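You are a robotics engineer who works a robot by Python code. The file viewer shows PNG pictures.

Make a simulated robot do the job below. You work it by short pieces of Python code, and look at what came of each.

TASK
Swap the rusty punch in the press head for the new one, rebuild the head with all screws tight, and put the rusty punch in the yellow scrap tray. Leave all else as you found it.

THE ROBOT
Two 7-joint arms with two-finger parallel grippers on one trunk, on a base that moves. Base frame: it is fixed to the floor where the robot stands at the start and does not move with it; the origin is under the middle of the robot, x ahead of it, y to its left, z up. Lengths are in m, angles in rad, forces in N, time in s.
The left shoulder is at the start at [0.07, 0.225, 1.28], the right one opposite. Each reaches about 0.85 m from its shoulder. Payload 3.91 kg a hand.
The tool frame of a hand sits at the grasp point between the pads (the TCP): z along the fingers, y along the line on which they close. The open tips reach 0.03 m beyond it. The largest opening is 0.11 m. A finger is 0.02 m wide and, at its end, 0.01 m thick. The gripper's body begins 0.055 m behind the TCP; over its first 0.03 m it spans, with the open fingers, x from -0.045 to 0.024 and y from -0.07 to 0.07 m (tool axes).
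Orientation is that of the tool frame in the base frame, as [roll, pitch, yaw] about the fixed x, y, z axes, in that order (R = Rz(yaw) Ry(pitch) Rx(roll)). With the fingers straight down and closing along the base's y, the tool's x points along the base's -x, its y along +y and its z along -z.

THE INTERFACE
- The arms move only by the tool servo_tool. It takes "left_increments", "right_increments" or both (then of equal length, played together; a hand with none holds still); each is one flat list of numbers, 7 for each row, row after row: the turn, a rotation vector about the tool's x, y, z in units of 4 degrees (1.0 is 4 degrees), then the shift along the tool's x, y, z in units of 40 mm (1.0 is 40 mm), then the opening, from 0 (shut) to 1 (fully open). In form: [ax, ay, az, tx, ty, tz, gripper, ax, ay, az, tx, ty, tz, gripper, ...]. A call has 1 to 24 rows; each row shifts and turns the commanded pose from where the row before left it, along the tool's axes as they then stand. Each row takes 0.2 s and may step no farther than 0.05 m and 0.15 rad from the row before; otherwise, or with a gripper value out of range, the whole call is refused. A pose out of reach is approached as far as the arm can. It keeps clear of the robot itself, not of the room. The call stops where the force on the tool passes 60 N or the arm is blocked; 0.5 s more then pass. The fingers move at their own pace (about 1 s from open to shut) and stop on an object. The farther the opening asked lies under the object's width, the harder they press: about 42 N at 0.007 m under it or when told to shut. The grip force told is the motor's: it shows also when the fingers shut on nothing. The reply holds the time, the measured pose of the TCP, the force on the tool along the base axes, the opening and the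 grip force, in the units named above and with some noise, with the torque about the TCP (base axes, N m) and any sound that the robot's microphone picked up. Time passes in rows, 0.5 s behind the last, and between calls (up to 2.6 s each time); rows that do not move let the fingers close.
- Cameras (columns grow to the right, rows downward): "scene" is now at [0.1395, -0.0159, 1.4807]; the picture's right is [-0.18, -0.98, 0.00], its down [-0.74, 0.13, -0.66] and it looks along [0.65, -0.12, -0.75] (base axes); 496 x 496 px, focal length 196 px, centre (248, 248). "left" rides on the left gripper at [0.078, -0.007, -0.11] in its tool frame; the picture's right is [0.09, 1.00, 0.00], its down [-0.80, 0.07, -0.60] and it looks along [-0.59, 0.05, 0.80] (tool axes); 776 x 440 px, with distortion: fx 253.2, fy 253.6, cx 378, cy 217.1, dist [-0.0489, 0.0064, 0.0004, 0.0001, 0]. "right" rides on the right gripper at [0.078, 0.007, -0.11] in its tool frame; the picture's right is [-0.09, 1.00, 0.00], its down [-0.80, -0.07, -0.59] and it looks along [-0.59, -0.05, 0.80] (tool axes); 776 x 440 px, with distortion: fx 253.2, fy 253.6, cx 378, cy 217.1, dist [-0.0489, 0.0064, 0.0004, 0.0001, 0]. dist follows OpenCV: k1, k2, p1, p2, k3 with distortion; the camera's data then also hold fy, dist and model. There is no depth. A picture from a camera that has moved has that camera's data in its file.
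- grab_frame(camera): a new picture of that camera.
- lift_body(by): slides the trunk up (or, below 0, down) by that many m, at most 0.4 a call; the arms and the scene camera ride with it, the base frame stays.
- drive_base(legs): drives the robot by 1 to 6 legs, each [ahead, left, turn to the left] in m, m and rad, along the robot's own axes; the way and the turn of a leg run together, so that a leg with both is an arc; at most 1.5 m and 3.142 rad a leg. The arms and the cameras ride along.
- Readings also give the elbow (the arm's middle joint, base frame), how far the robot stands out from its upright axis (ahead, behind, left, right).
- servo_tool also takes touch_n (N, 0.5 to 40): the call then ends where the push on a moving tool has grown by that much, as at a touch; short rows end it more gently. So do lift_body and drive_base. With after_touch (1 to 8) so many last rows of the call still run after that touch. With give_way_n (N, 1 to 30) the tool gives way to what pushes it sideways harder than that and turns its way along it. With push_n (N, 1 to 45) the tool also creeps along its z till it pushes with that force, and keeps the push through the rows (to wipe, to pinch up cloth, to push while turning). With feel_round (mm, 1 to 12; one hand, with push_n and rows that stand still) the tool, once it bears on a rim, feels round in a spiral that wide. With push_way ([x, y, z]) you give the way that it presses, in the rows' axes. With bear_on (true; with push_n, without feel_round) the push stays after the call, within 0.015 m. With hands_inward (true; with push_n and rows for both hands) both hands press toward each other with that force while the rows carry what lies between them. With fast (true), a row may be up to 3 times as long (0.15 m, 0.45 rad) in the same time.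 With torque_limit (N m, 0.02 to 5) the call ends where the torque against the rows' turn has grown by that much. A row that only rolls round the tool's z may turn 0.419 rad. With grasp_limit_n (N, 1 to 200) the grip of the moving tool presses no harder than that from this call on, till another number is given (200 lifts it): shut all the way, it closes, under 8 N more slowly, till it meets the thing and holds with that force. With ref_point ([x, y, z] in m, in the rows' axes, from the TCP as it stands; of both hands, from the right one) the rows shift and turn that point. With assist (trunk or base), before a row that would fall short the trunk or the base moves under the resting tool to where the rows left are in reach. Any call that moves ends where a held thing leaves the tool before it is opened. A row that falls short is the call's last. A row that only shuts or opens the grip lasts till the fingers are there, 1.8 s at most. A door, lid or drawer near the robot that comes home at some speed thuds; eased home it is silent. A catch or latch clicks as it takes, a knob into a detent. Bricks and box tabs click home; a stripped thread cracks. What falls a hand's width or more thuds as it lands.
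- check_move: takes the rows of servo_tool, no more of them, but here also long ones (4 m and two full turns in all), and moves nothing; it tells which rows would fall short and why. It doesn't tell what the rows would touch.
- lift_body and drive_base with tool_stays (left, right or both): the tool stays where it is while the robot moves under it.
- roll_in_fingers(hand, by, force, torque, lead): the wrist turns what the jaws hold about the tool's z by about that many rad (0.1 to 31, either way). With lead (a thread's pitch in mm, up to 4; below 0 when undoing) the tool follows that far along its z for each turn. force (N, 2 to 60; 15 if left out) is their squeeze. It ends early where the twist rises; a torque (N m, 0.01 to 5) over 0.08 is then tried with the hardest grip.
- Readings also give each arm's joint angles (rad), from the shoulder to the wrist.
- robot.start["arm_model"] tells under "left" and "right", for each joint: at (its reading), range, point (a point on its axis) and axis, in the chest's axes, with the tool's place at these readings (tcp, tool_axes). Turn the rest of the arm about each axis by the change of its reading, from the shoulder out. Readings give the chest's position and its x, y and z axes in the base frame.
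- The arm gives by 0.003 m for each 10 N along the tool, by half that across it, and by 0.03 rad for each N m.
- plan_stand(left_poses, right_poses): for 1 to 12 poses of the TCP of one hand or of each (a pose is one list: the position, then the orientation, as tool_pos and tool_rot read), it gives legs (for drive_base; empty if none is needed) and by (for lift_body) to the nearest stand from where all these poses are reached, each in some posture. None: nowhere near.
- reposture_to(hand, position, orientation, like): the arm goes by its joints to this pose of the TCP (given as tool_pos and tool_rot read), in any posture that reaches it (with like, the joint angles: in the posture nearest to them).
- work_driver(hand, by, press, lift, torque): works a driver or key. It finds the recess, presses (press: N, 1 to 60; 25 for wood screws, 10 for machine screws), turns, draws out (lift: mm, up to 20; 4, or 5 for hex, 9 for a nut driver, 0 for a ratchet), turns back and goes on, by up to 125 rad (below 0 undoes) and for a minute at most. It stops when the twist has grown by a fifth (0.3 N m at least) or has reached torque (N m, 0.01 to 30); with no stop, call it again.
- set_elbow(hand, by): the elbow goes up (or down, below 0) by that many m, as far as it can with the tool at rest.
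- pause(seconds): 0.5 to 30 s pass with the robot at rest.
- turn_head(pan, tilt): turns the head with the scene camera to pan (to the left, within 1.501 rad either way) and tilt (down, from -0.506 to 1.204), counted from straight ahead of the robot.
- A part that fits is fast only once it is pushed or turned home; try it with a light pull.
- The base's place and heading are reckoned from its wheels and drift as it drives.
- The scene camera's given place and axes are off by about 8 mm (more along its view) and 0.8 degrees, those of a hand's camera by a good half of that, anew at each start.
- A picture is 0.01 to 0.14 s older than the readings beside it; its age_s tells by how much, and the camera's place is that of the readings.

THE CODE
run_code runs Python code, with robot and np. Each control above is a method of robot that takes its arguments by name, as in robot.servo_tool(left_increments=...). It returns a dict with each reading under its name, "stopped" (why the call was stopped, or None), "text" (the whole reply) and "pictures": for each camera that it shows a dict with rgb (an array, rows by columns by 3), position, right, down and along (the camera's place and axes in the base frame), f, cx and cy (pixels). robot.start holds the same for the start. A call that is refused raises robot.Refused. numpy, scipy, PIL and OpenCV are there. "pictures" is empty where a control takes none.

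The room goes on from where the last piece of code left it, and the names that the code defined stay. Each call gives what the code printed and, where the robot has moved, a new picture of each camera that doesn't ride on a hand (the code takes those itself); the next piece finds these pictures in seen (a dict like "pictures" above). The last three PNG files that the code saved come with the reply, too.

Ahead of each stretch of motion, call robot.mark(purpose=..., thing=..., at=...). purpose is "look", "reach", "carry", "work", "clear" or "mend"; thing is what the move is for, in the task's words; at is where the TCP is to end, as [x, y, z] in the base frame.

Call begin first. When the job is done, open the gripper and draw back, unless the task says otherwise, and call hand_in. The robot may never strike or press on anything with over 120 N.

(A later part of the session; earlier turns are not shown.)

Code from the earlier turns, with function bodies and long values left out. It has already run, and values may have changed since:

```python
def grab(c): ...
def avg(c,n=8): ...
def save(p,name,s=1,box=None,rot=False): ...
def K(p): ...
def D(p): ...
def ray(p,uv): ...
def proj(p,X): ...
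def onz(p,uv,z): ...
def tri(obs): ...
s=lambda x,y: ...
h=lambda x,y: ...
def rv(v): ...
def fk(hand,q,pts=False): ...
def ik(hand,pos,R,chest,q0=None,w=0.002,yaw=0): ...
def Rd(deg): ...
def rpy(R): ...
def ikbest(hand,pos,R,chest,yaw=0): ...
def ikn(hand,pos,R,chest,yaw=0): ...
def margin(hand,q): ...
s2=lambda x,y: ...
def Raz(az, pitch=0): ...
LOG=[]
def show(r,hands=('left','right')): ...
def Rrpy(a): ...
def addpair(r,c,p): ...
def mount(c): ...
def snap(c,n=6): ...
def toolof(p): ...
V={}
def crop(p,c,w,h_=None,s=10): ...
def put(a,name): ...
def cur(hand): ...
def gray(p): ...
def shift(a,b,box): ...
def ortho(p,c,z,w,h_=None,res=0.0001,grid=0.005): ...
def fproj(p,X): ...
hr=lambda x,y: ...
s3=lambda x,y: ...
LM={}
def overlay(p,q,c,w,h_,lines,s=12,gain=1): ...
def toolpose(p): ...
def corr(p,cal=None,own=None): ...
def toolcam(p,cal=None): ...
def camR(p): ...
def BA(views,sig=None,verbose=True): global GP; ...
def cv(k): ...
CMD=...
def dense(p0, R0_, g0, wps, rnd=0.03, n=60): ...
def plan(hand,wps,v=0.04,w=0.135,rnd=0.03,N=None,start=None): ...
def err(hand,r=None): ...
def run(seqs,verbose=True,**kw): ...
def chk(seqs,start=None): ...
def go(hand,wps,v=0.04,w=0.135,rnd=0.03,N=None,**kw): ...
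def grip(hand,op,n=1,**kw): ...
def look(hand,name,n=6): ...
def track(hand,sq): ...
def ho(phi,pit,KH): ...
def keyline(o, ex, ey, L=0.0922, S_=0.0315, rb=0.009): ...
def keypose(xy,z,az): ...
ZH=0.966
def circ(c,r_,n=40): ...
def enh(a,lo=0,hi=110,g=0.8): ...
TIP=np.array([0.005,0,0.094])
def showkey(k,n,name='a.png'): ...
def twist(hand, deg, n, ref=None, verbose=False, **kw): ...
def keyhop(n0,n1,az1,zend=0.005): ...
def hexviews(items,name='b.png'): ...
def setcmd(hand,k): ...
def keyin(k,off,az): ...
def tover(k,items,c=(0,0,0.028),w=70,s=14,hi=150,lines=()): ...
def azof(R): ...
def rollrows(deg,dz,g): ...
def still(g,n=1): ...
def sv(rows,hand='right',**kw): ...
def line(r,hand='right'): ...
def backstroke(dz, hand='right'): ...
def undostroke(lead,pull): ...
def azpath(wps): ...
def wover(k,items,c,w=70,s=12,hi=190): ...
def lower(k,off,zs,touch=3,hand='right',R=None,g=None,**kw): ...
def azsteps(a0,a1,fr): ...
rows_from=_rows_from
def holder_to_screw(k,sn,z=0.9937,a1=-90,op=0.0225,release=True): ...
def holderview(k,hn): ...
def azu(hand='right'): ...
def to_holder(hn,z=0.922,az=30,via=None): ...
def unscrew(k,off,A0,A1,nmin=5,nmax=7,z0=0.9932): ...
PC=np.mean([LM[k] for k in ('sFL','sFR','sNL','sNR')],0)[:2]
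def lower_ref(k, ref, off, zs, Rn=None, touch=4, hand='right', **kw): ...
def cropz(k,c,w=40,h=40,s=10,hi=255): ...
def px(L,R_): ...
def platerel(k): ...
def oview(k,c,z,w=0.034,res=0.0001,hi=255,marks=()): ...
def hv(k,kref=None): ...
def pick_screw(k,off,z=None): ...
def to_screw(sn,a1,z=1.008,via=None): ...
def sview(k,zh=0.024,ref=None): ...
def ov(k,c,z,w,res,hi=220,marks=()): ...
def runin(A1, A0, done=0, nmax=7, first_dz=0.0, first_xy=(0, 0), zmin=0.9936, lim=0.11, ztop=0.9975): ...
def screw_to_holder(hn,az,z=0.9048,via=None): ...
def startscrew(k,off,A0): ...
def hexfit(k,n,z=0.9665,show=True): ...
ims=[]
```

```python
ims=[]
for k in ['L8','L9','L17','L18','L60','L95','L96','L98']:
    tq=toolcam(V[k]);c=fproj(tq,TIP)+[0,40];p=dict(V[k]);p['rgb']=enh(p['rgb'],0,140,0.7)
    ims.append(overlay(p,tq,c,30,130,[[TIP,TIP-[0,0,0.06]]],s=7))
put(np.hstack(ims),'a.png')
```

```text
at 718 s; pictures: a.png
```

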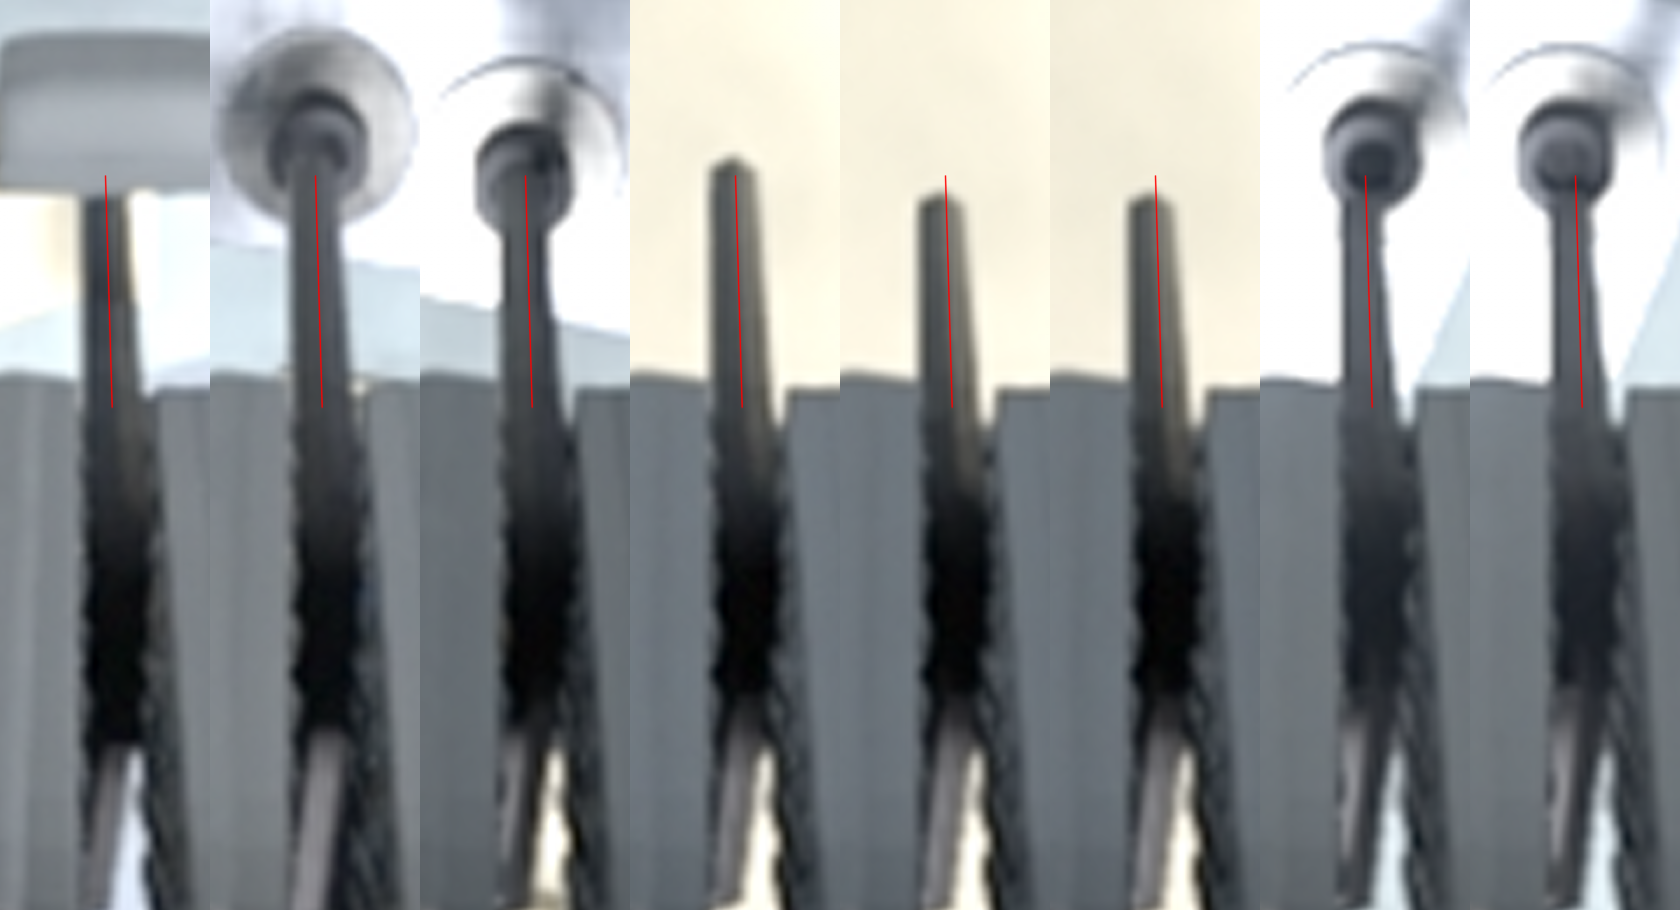

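```python
ims=[]
for k in ['L9','L18','L43','L53','L59','L95','L98']:
    tq=toolcam(V[k]);c=fproj(tq,TIP)+[0,55];p=dict(V[k]);p['rgb']=enh(p['rgb'],0,110,0.55)
    ims.append(overlay(p,tq,c,34,150,[[TIP,TIP-[0,0,0.06]]],s=7))
put(np.hstack(ims),'a.png')
V['S98']=snap('scene',24);look('right','R98',8)
t,R=V['L98']['tool'];q=corr(V['S98']);c=fproj(q,t+R@[0,0,0.04])
p=dict(V['S98']);p['rgb']=enh(p['rgb'],0,200,0.7)
a=overlay(p,q,c,50,60,[[t+R@TIP,t+R@(TIP-[0,0,0.09])],circ([*LM['sFL'][:2],0.9665],0.006),circ([*LM['sFR'][:2],0.9665],0.006),circ([*LM['sNL'][:2],0.9665],0.006)],s=16)
b=overlay(p,q,c,50,60,[],s=16)
put(np.hstack([a,b]),'b.png');save(V['R98'],'c.png',1.5)
```

```text
at 718 s; pictures: a.png, b.png, c.png
```

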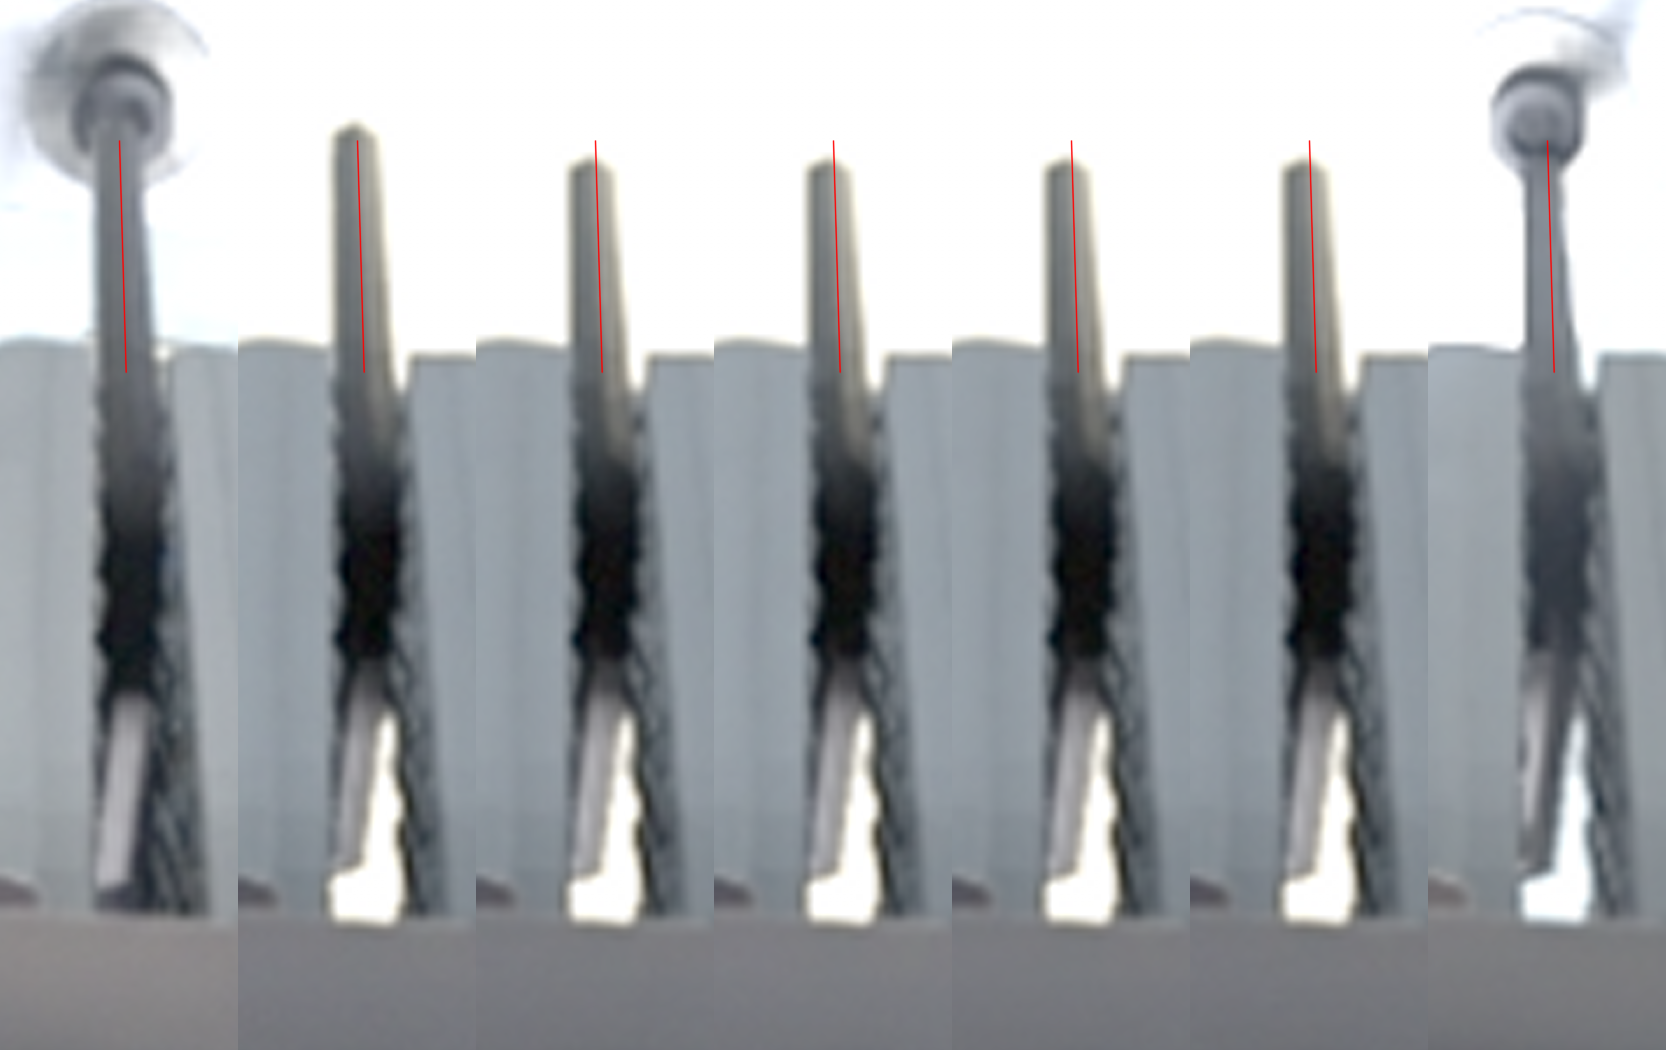

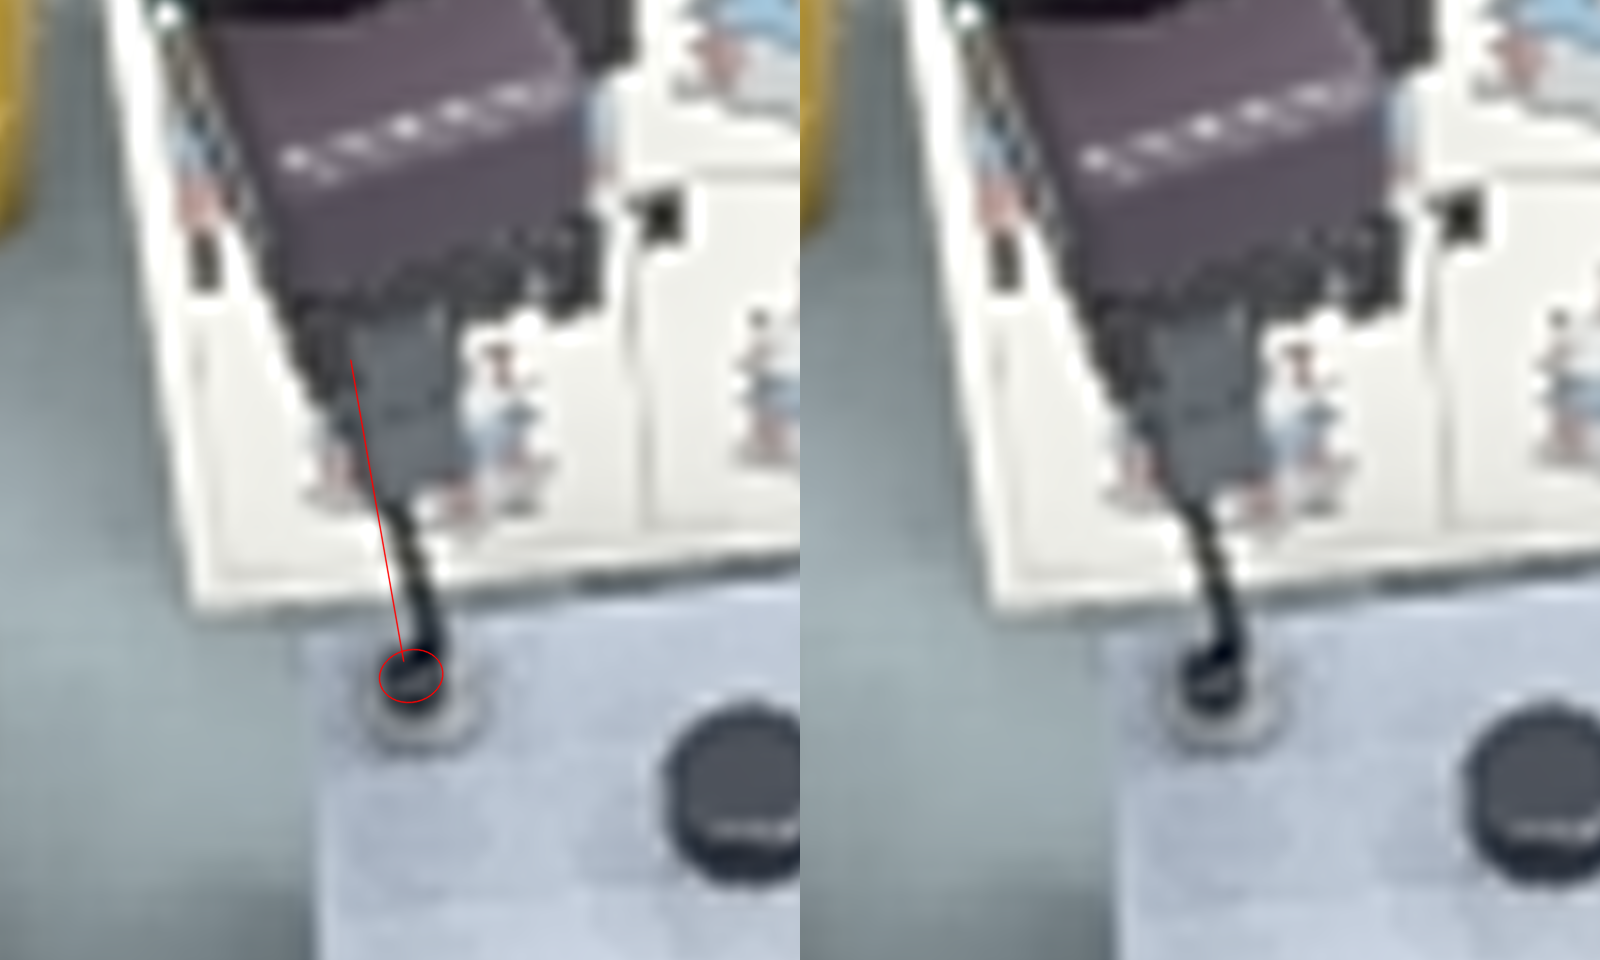

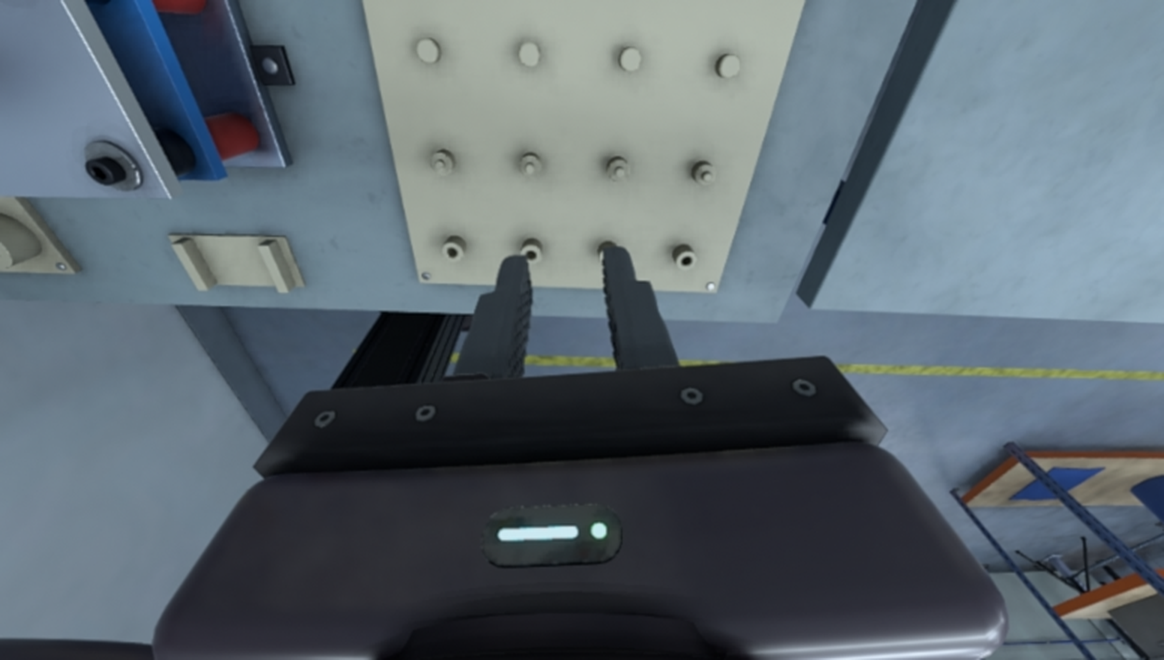

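```python
TIP_OLD=TIP.copy()
def headxy(k,uv,tip):
    tq=toolcam(V[k]);c=fproj(tq,tip);t,R=V[k]['tool']
    X=onz(corr(V[k]),c+(np.array(uv)-352)/16,0.9665);return X[:2]
xy=headxy('L98',(327,325),TIP_OLD);print(xy)
TIP=np.array([-0.0003,-0.0004,0.0967]);KT=0.056;KD=np.array([-np.sin(KT),0,np.cos(KT)])
def keypose(xy,z,az):
    R=Raz(az)@rv([0,KT,0]);return np.array([xy[0],xy[1],z])-R@TIP,R
print(keypose(xy,0.97,103)[1]@KD)
def showkey(k,n,name='a.png'):
    q=corr(V[k]);tq=toolcam(V[k]);c=fproj(tq,TIP);t,R=V[k]['tool'];tip=t+R@TIP;print('tip',np.round(tip,4),'screw',LM[n],'az %.1f'%azof(R))
    p=dict(V[k]);p['rgb']=enh(p['rgb'],0,170,0.7)
    a=overlay(p,tq,c,44,44,[[TIP,TIP-0.06*KD]],s=16)
    b=overlay(p,q,c,44,44,[circ([*tip[:2],0.9665],0.0062),circ([*tip[:2],0.9665],0.0033)],s=16)
    put(np.hstack([a,b]),name)
setcmd('left','L98');p,R=CMD['left']
robot.mark(purpose='mend',thing='hex key over the socket',at=keypose(xy,0.9705,103)[0].tolist())
r=run({'left':[(p+[0,0,0.003],R,0),(*keypose((p+R@TIP)[:2]*0.5+xy*0.5,0.972,103),0),(*keypose(xy,0.9715,103),0),(*keypose(xy,0.9708,103),0)]})
look('left','L99',12);showkey('L99','sFL')
```

```text
[ 0.6923 -0.0107]
[-0.  0. -1.]
t 718.8 stopped: None | left joints allow a turn about the tool's z of: [5.061, -1.396]
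  left p [0.6929, -0.016, 1.0671] rpy [3.14, -0.049, 1.801] F [-0.3, 0.5, -0.5] T [0.02, 0.01, 0.0] op 0.0051 g 42.0 q [ 2.04  0.05 -2.04  1.47 -1.24  0.51  1.61]
   err mm/mrad [-0.9 -0.4 -0.3] [-6.5 -3.1  3.2]
tip [ 0.6919 -0.0115  0.9705] screw [ 0.6928 -0.0112  0.9665] az 103.2
at 719 s; pictures: scene, a.png
```

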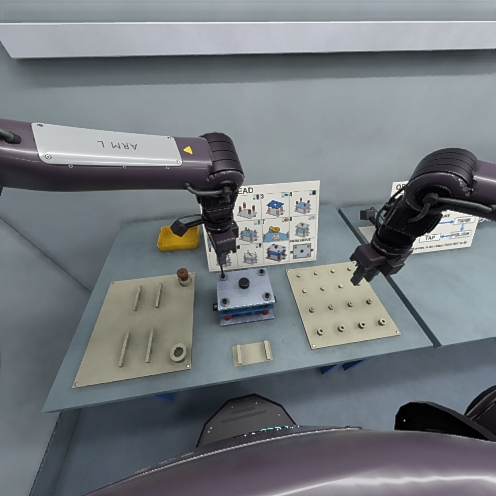

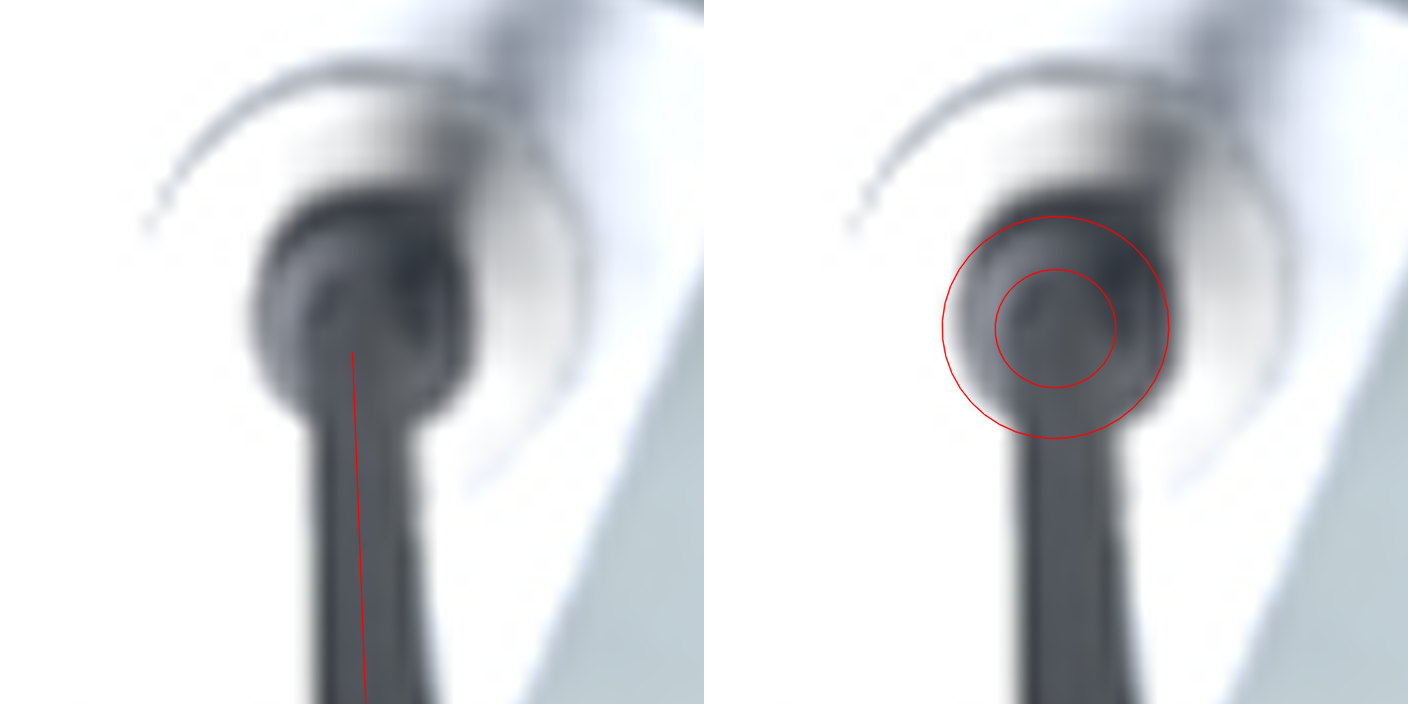

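```python
TIP=np.array([-0.0003,0.0,0.0967])
r=keyin('L99',(0.0002,0.0001),103)
look('left','L100',12);showkey('L100','sFL')
```

```text
in [ 0.6917 -0.0121  0.963 ] [0.4, -1.3, 0.0] stopped in row 9 (left hand): 
tip [ 0.6926 -0.0112  0.9628] screw [ 0.6928 -0.0112  0.9665] az 102.7
at 721 s; pictures: scene, a.png
```

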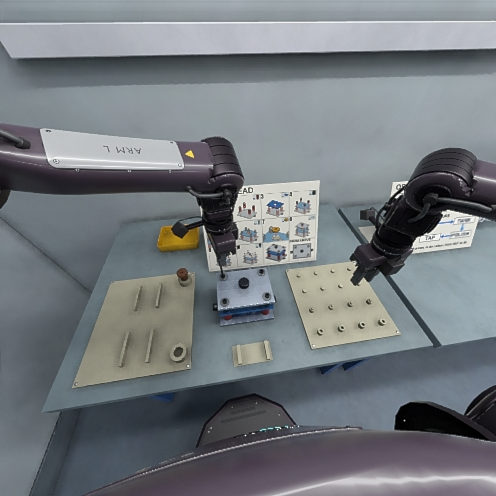

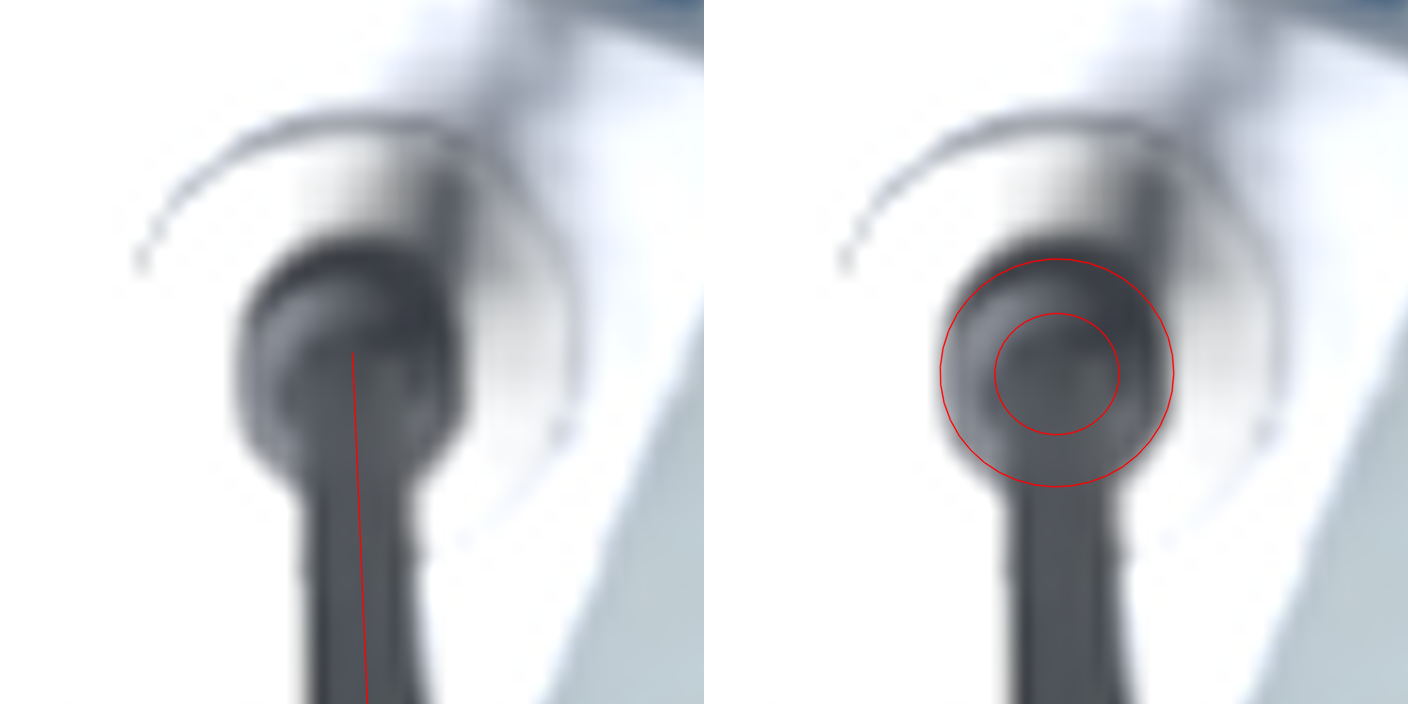

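```python
def ktwist(deg,n,nstill=3,**kw):
    rows=[*map(float,KD*deg/n/4),0,0,0,0]*n+still(0,nstill)
    r=robot.servo_tool(left_increments=rows,ref_point=[float(x) for x in TIP],**kw);LOG.append(r)
    CMD['left']=cur('left');p,R=CMD['left']
    print('t',r['time_s'],'az %.1f'%azof(R),'tip',np.round(p+R@TIP,4),'F',r['left_force'],'T',r['left_wrist_torque'],'op',r['left_opening'],(r['stopped'] or '')[:70],[l for l in r['text'].split('\n') if any(w in l.lower() for w in('sound','heard','microph','click','thud','crack'))])
    return r
robot.mark(purpose='work',thing='screw',at=keypose(LM['sFL'],0.963,30)[0].tolist())
for i in range(4):
    r=ktwist(20,4,push_n=6,torque_limit=0.25)
    if r['stopped'] or r['left_wrist_torque'][2]>0.22: break
look('left','L101',12);showkey('L101','sFL')
```

```text
t 723.9 az 83.0 tip [ 0.6926 -0.0118  0.9617] F [-0.4, -0.4, 3.4] T [0.05, -0.03, 0.09] op 0.0051  []
t 725.5 az 63.3 tip [ 0.6928 -0.0101  0.9616] F [-0.7, -0.4, 5.6] T [0.07, 0.05, 0.1] op 0.0051  []
t 727.0 az 43.6 tip [ 0.6921 -0.011   0.9625] F [0.3, -0.4, 5.8] T [0.08, 0.01, 0.16] op 0.0054  []
t 729.0 az 23.6 tip [ 0.6928 -0.0105  0.9636] F [0.2, 0.3, 6.0] T [0.06, 0.01, 0.15] op 0.0054  []
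tip [ 0.6924 -0.0111  0.963 ] screw [ 0.6928 -0.0112  0.9665] az 23.6
at 729 s; pictures: scene, a.png
```

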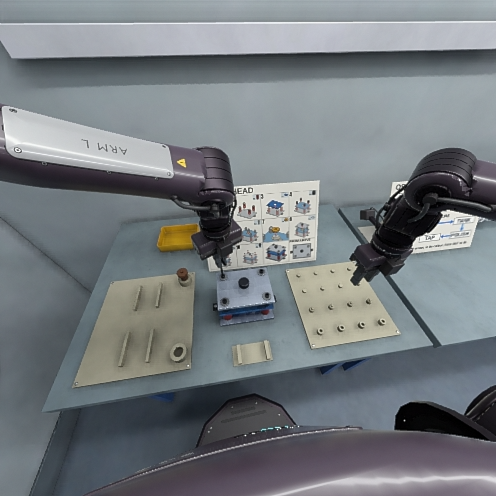

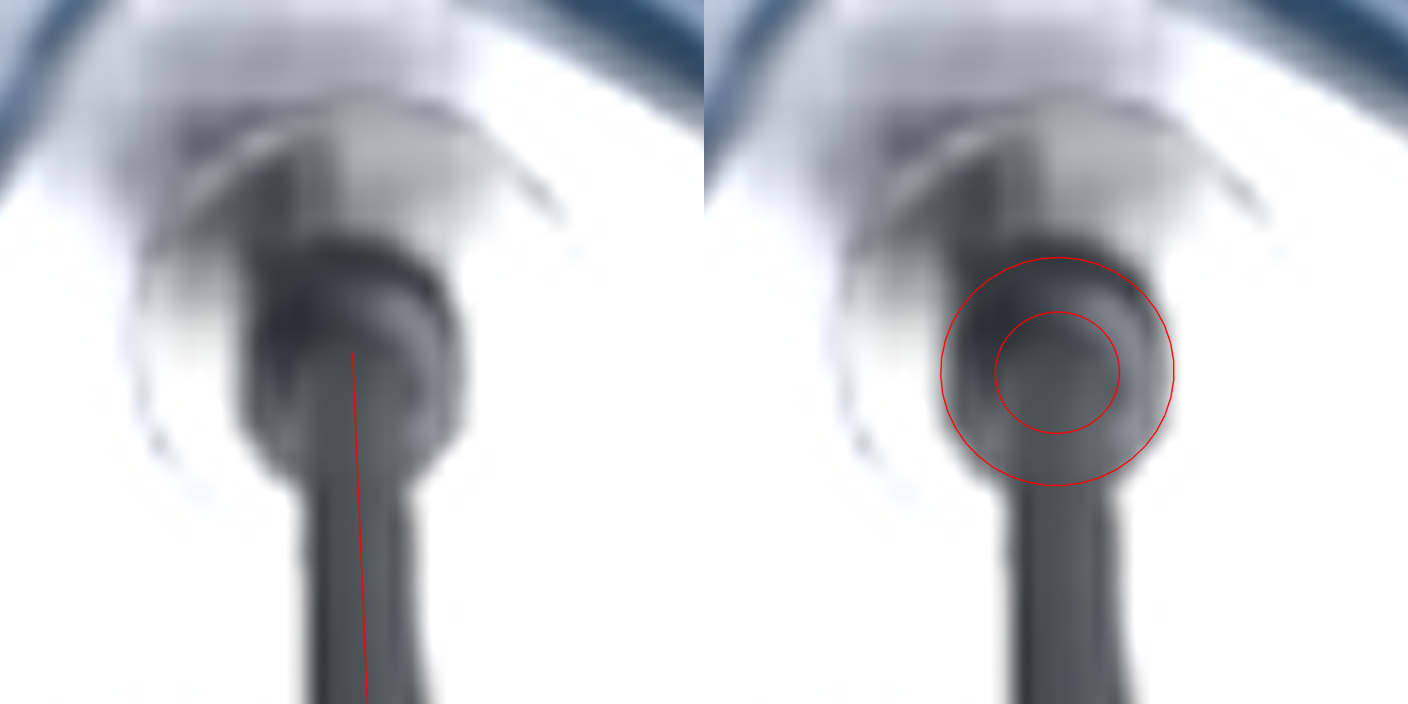

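```python
def keyroll(ks,name='b.png'):
    ims=[]
    for k in ks:
        tq=toolcam(V[k]);c=fproj(tq,TIP)+[0,50];p=dict(V[k]);p['rgb']=enh(p['rgb'],0,110,0.55)
        ims.append(overlay(p,tq,c,40,150,[[TIP,TIP-0.06*KD]],s=7))
    put(np.hstack(ims),name)
keyroll(['L99','L100','L101'])
for r in LOG:
    if 'left_tool_pos' in r and 55<r['time_s']<85: print(r['time_s'],r['left_wrist_torque'][2],r['left_opening'],end=' | ')
print();print(LOG[-1]['text'])
```

```text
55.2 -0.01 0.0051 | 57.6 -0.08 0.0051 | 58.7 -0.09 0.0051 | 59.8 -0.07 0.0051 | 60.8 -0.02 0.0051 | 62.5 -0.05 0.0051 | 65.8 -0.01 0.0051 | 67.2 0.02 0.0051 | 68.1 -0.12 0.0051 | 69.0 -0.12 0.0051 | 69.9 -0.13 0.0051 | 70.7 -0.09 0.0051 | 71.6 -0.08 0.0051 | 72.6 -0.1 0.0051 | 74.6 -0.01 0.0051 | 77.8 0.0 0.0051 | 80.3 -0.01 0.0051 | 81.3 -0.14 0.0051 | 84.1 -0.04 0.0051 | 
time_s: 729.0
left_tool_pos: [0.6876, -0.0127, 1.0601]
left_tool_rot: [3.141, -0.061, 0.412]
left_force: [0.2, 0.3, 6.0]
left_mean force: [-0.35, -0.16, 5.75]
left_wrist_torque: [0.06, 0.01, 0.15]
left_opening: 0.0054
left_gripper_force: 42.3
left_joint angles: [2.175, 0.044, -2.194, 1.616, -0.979, 0.52, 0.389]
left_elbow: [0.5232, 0.215, 1.4398]
right_tool_pos: [0.5707, -0.369, 1.0516]
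right_tool_rot: [-3.14, 0.001, 0.094]
right_force: [-0.2, -0.2, -0.2]
right_mean force: [0.04, 0.09, -0.08]
right_wrist_torque: [-0.01, 0.01, -0.04]
right_opening: 0.0298
right_gripper_force: 0.1
right_joint angles: [2.588, 1.326, -2.562, 2.133, -1.47, 0.182, -0.96]
right_elbow: [0.3259, -0.5218, 1.3429]
left joints allow a turn about the tool's z of: [3.665, -2.793]
trunk travel left (down, up): [-0.774, 0.166]
robot x, y, heading: [0.1985, -0.0097, 0.0]
stands out: [0.576, 0.265, 0.291, 0.591]
chest position: [0.2035, -0.0107, 1.2806]
chest axes: [[1.0, -0.0007, -0.0032], [0.0007, 1.0, 0.0019], [0.0031, -0.0019, 1.0]]
head pan, tilt: [-0.18, 0.845]
at 729 s; pictures: b.png
```

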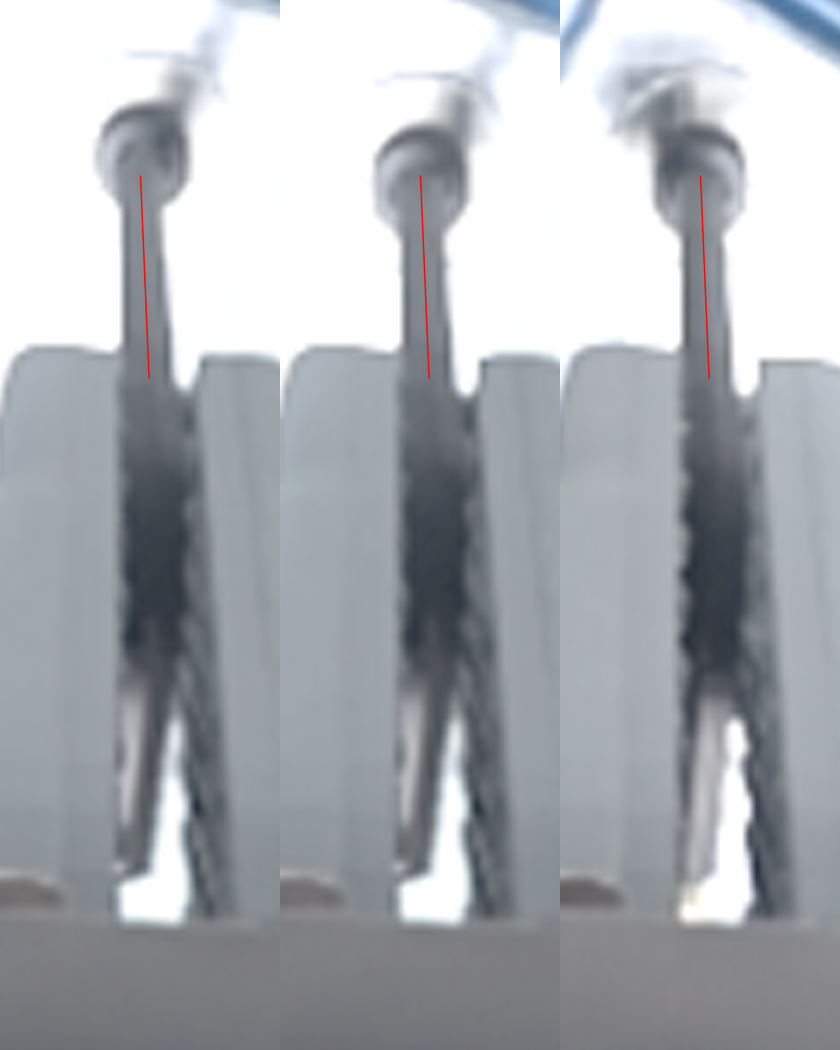

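```python
for i in range(4):
    r=ktwist(15,3,push_n=6,torque_limit=0.15)
    if r['stopped'] or r['left_wrist_torque'][2]>0.25 or r['left_opening']>0.006: break
look('left','L102',12);showkey('L102','sFL');keyroll(['L100','L101','L102'])
```

```text
t 730.7 az 9.6 tip [ 0.6927 -0.0114  0.9632] F [-0.7, -0.5, -1.1] T [-0.04, 0.11, 0.09] op 0.0054 stopped in row 4 (left hand): the torque grew by the amount asked; the []
tip [ 0.693  -0.0112  0.9634] screw [ 0.6928 -0.0112  0.9665] az 9.5
at 731 s; pictures: scene, a.png, b.png
```

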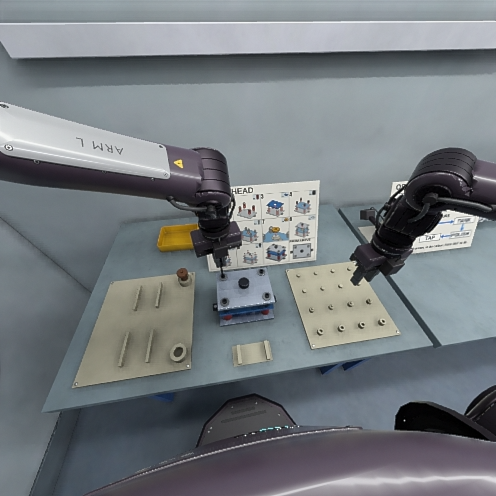

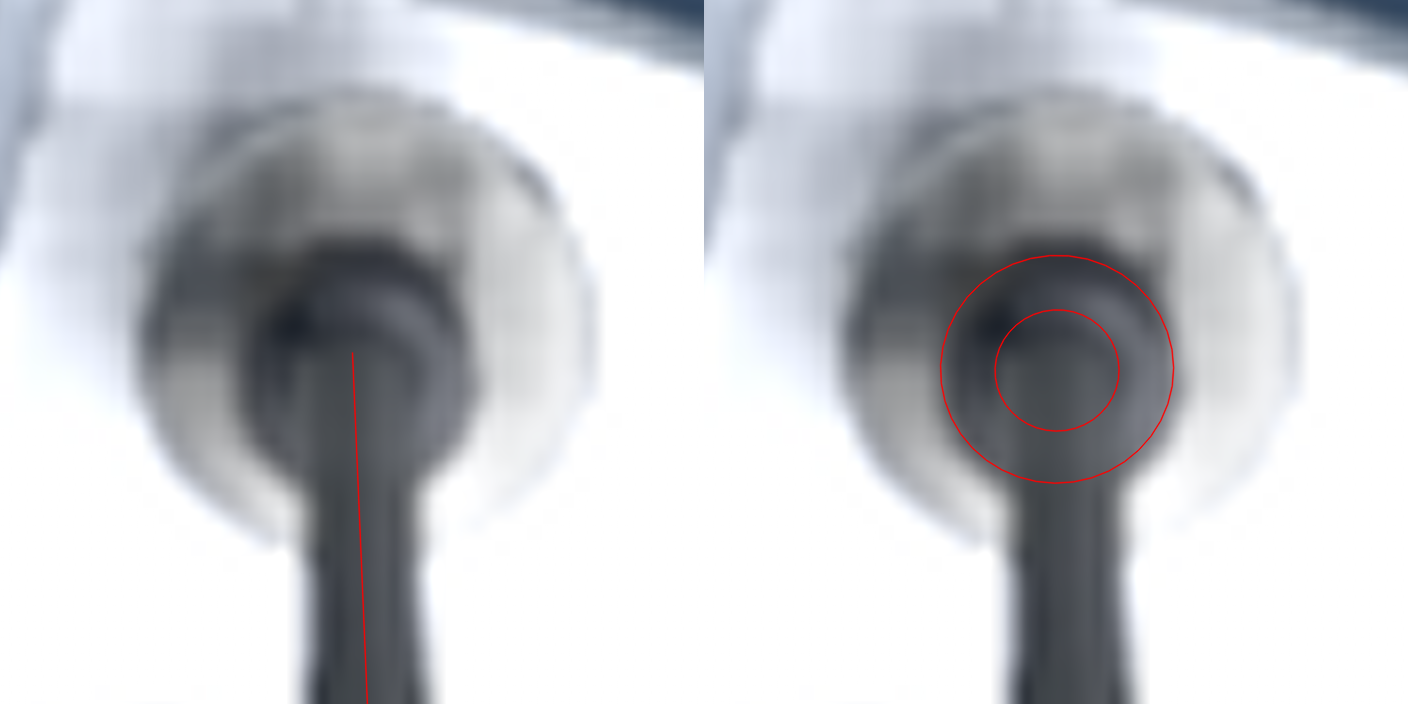

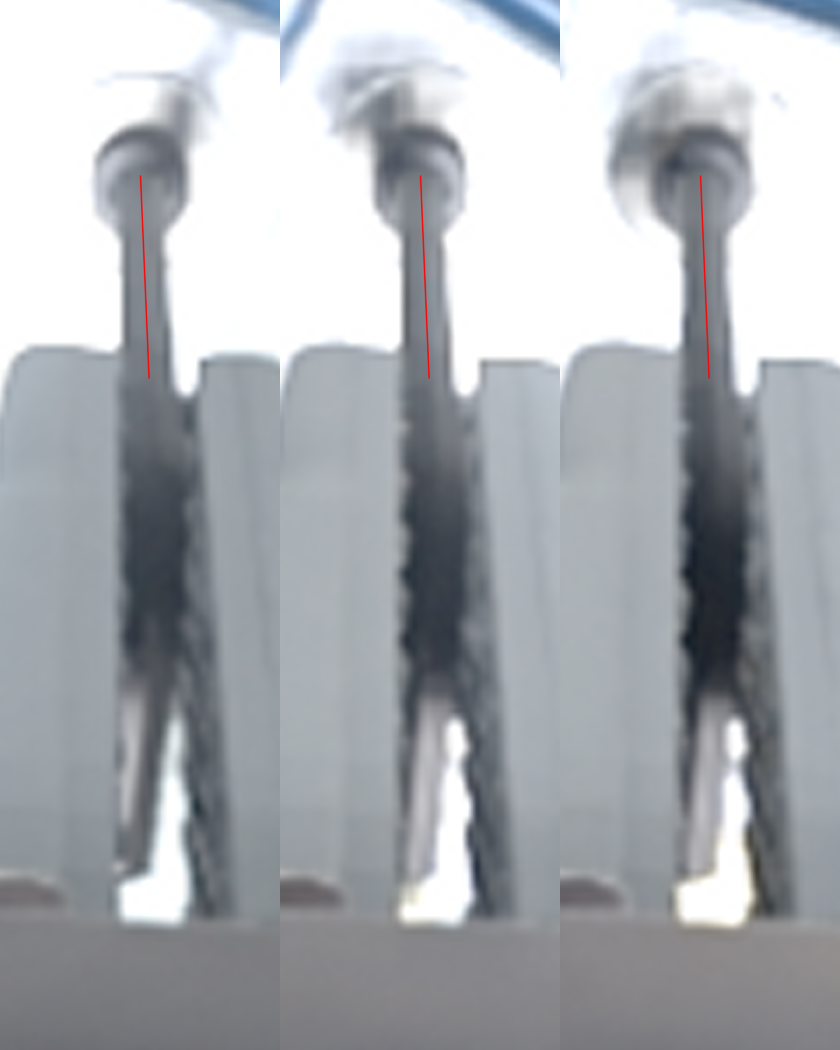

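```python
r=ktwist(7,7,nstill=2,push_n=6,torque_limit=0.2)
```

```text
t 731.7 az 8.9 tip [ 0.6926 -0.0113  0.9632] F [-1.0, 0.2, 0.5] T [0.03, 0.06, 0.09] op 0.0054 stopped in row 3 (left hand): the torque grew by the amount asked; the []
at 732 s; pictures: scene
```

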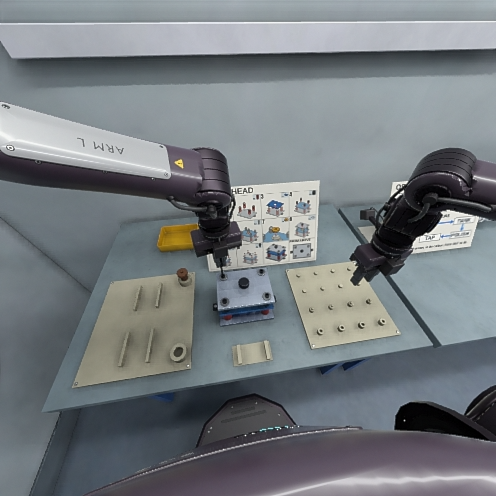

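```python
def keyhop2(n0,n1,az1,hz=0.025,zend=0.0048):
    p0,R0_=CMD['left'];az0=azof(R0_);tip=p0+R0_@TIP
    pl,Rl=keypose(LM[n1],ZH+zend,az1)
    robot.mark(purpose='carry',thing='hex key to the next screw',at=pl.tolist())
    A=lambda f:az0+3+(az1-az0-3)*f
    sq=[(*keypose(tip[:2],tip[2]+0.0005,az0+2),0),(*keypose(tip[:2],tip[2]+0.004,az0+3),0)]
    sq+=plan('left',[keypose(tip[:2],ZH+0.018,A(0.05)),keypose((LM[n0]+LM[n1])/2,ZH+hz,A(0.5)),keypose(LM[n1],ZH+0.02,A(0.93)),(pl,Rl)],rnd=[0.006,0.03,0.008],start=sq[-1][:2])
    tips=np.array([p+R@TIP for p,R,g in sq]);d=np.linalg.norm(tips[:,:2]-np.array(PC[:2]),axis=1)
    print('least height over knob',(tips[d<0.03,2].min()-0.984) if (d<0.03).any() else None)
    if not chk({'left':sq}): raise RuntimeError('short')
    return run({'left':sq})
look('left','L103',4);setcmd('left','L103')
seq=[(*keypose(LM['sNR'],1.0,101),0)]+[(*keypose(LM['sNR'],0.9635,az),0) for az in range(101,-21,-10)]
print(robot.check_move(left_increments=rows_from(*CMD['left'],seq))['text'][:300])
seq=[(*keypose(LM['sFR'],1.0,93),0)]+[(*keypose(LM['sFR'],0.9635,az),0) for az in range(93,-21,-10)]
print(robot.check_move(left_increments=rows_from(*CMD['left'],seq))['text'][:300])
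r=keyhop2('sFL','sNR',101,hz=0.045)
look('left','L104',12);showkey('L104','sNR')
put(np.hstack([hexfit('L104','sFR'),hexfit('L104','sNL'),hexfit('L103','sNL'),hexfit('L103','sFR')]),'b.png')
```

```text
every row is in reach
left hand would fall short: row 1 (row 1: the arm would meet the robot's body; short by 0.008 m and 0.087 rad; another posture of the arm reaches the last pose; with assist the robot looks for a place from which the rows are in reach)
least height over knob 0.0167400820793433
16 rows: every row is in reach
t 735.4 stopped: None | left joints allow a turn about the tool's z of: [1.396, -1.222]
  left p [0.6044, -0.1337, 1.0674] rpy [-3.14, -0.056, 1.76] F [0.1, -0.5, 0.2] T [0.01, 0.01, 0.0] op 0.0054 g 42.2 q [ 2.04 -0.22 -1.89  1.44 -1.26  0.52  1.85]
   err mm/mrad [-0.2 -0.8  0. ] [-0.3  1.6 -2.7]
tip [ 0.6027 -0.1281  0.9705] screw [ 0.6036 -0.1279  0.9664] az 100.9
L104 sFR phi 38 best 39 ap 3.1000000000000005 contrast 0.063
code130:20: RuntimeWarning: invalid value encountered in scalar divide
  print(k,n,'phi %.0f'%ph,'best',b[1],'ap',b[2]*res*1e3,'contrast %.3f'%((sc.max()-sc.min())/sc.max()))
L104 sNL phi 0 best 0 ap 2.9000000000000004 contrast nan
code130:21: RuntimeWarning: divide by zero encountered in divide
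  c=im[100:260,100:260];o=np.repeat(np.clip((im-c.min())/(c.max()-c.min()),0,1)[...,None]*255,3,2).astype(np.uint8).copy()
code130:21: RuntimeWarning: invalid value encountered in divide
  c=im[100:260,100:260];o=np.repeat(np.clip((im-c.min())/(c.max()-c.min()),0,1)[...,None]*255,3,2).astype(np.uint8).copy()
code130:21: RuntimeWarning: invalid value encountered in cast
  c=im[100:260,100:260];o=np.repeat(np.clip((im-c.min())/(c.max()-c.min()),0,1)[...,None]*255,3,2).astype(np.uint8).copy()
L103 sNL phi 36 best 42 ap 2.9000000000000004 contrast 0.215
L103 sFR phi 2 best 6 ap 2.9000000000000004 contrast 0.052
at 735 s; pictures: scene, a.png, b.png
```

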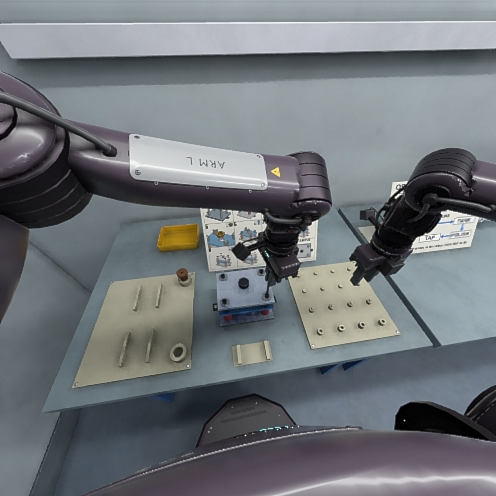

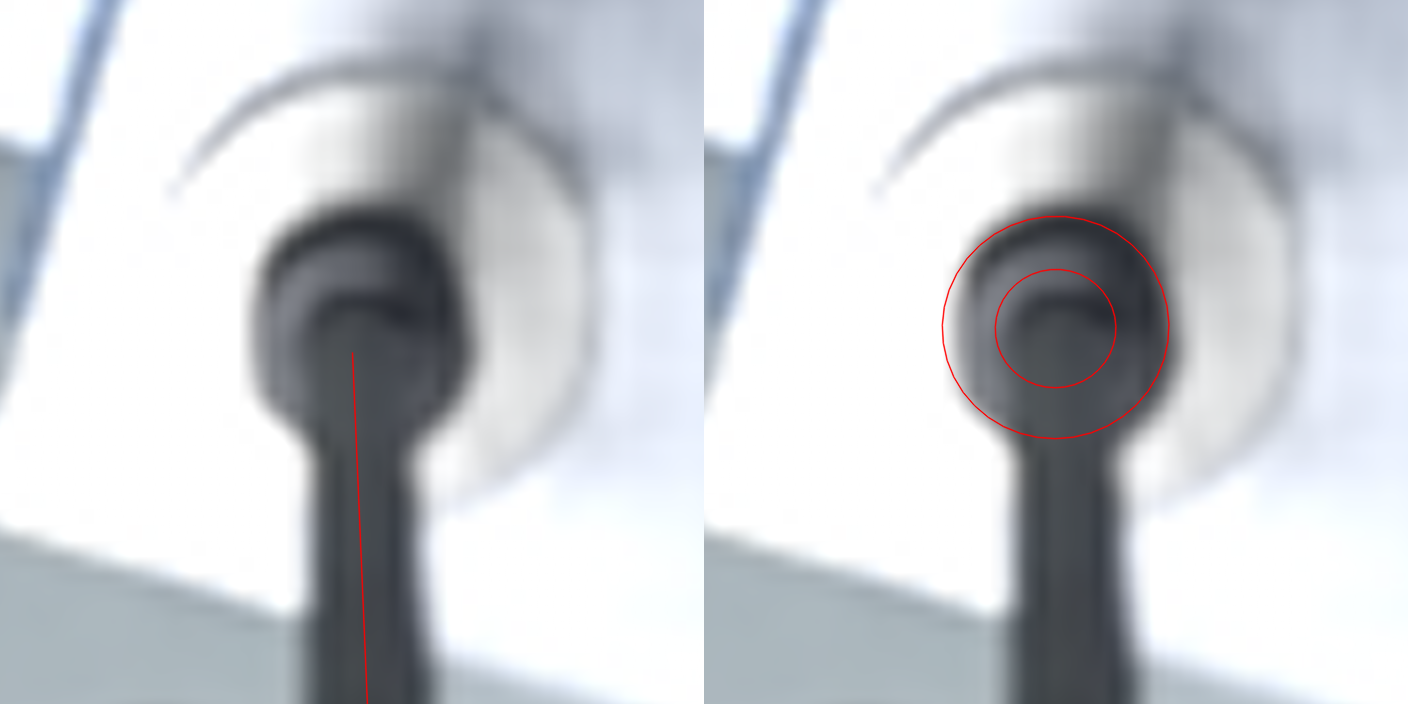

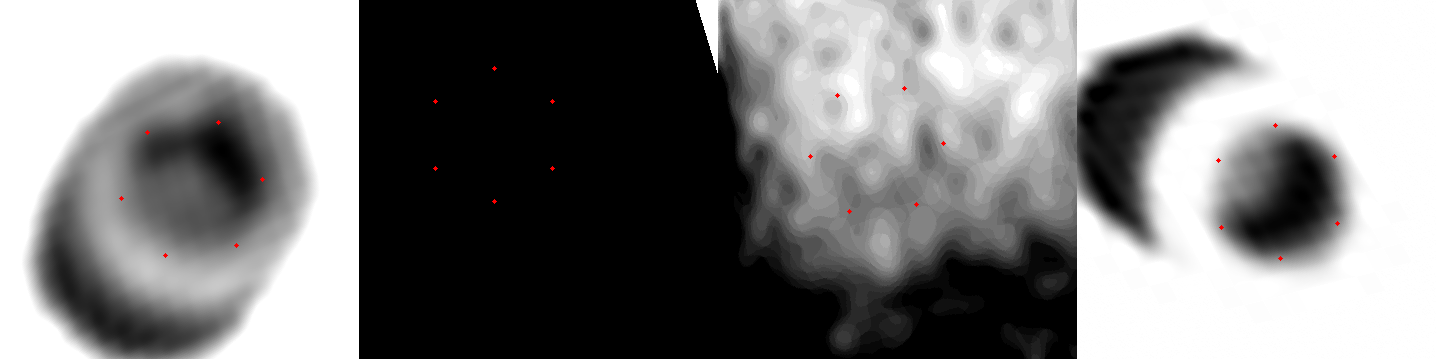

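```python
r=keyin('L104',(-0.0003,0.0004),101)
p,R=CMD['left'];zt=(p+R@TIP)[2]
def tighten(pre):
    # quick part, then the last degrees slowly, till the firm seat
    r=ktwist(pre,int(np.ceil(pre/6.5)),nstill=2,push_n=6,torque_limit=0.27)
    for i in range(3):
        if r['stopped']: break
        r=ktwist(36,12,nstill=2,push_n=6,torque_limit=max(0.15,0.3-r['left_wrist_torque'][2]))
    return r
if zt<0.9648:
    robot.mark(purpose='work',thing='screw',at=keypose(LM['sNR'],0.963,30)[0].tolist())
    r=tighten(50)
look('left','L105',12);showkey('L105','sNR');keyroll(['L104','L105'])
```

```text
in [ 0.6028 -0.1278  0.9666] [0.8, 0.8, 1.5] stopped in row 4 (left hand): 
tip [ 0.6035 -0.1274  0.9673] screw [ 0.6036 -0.1279  0.9664] az 100.8
at 737 s; pictures: scene, a.png, b.png
```

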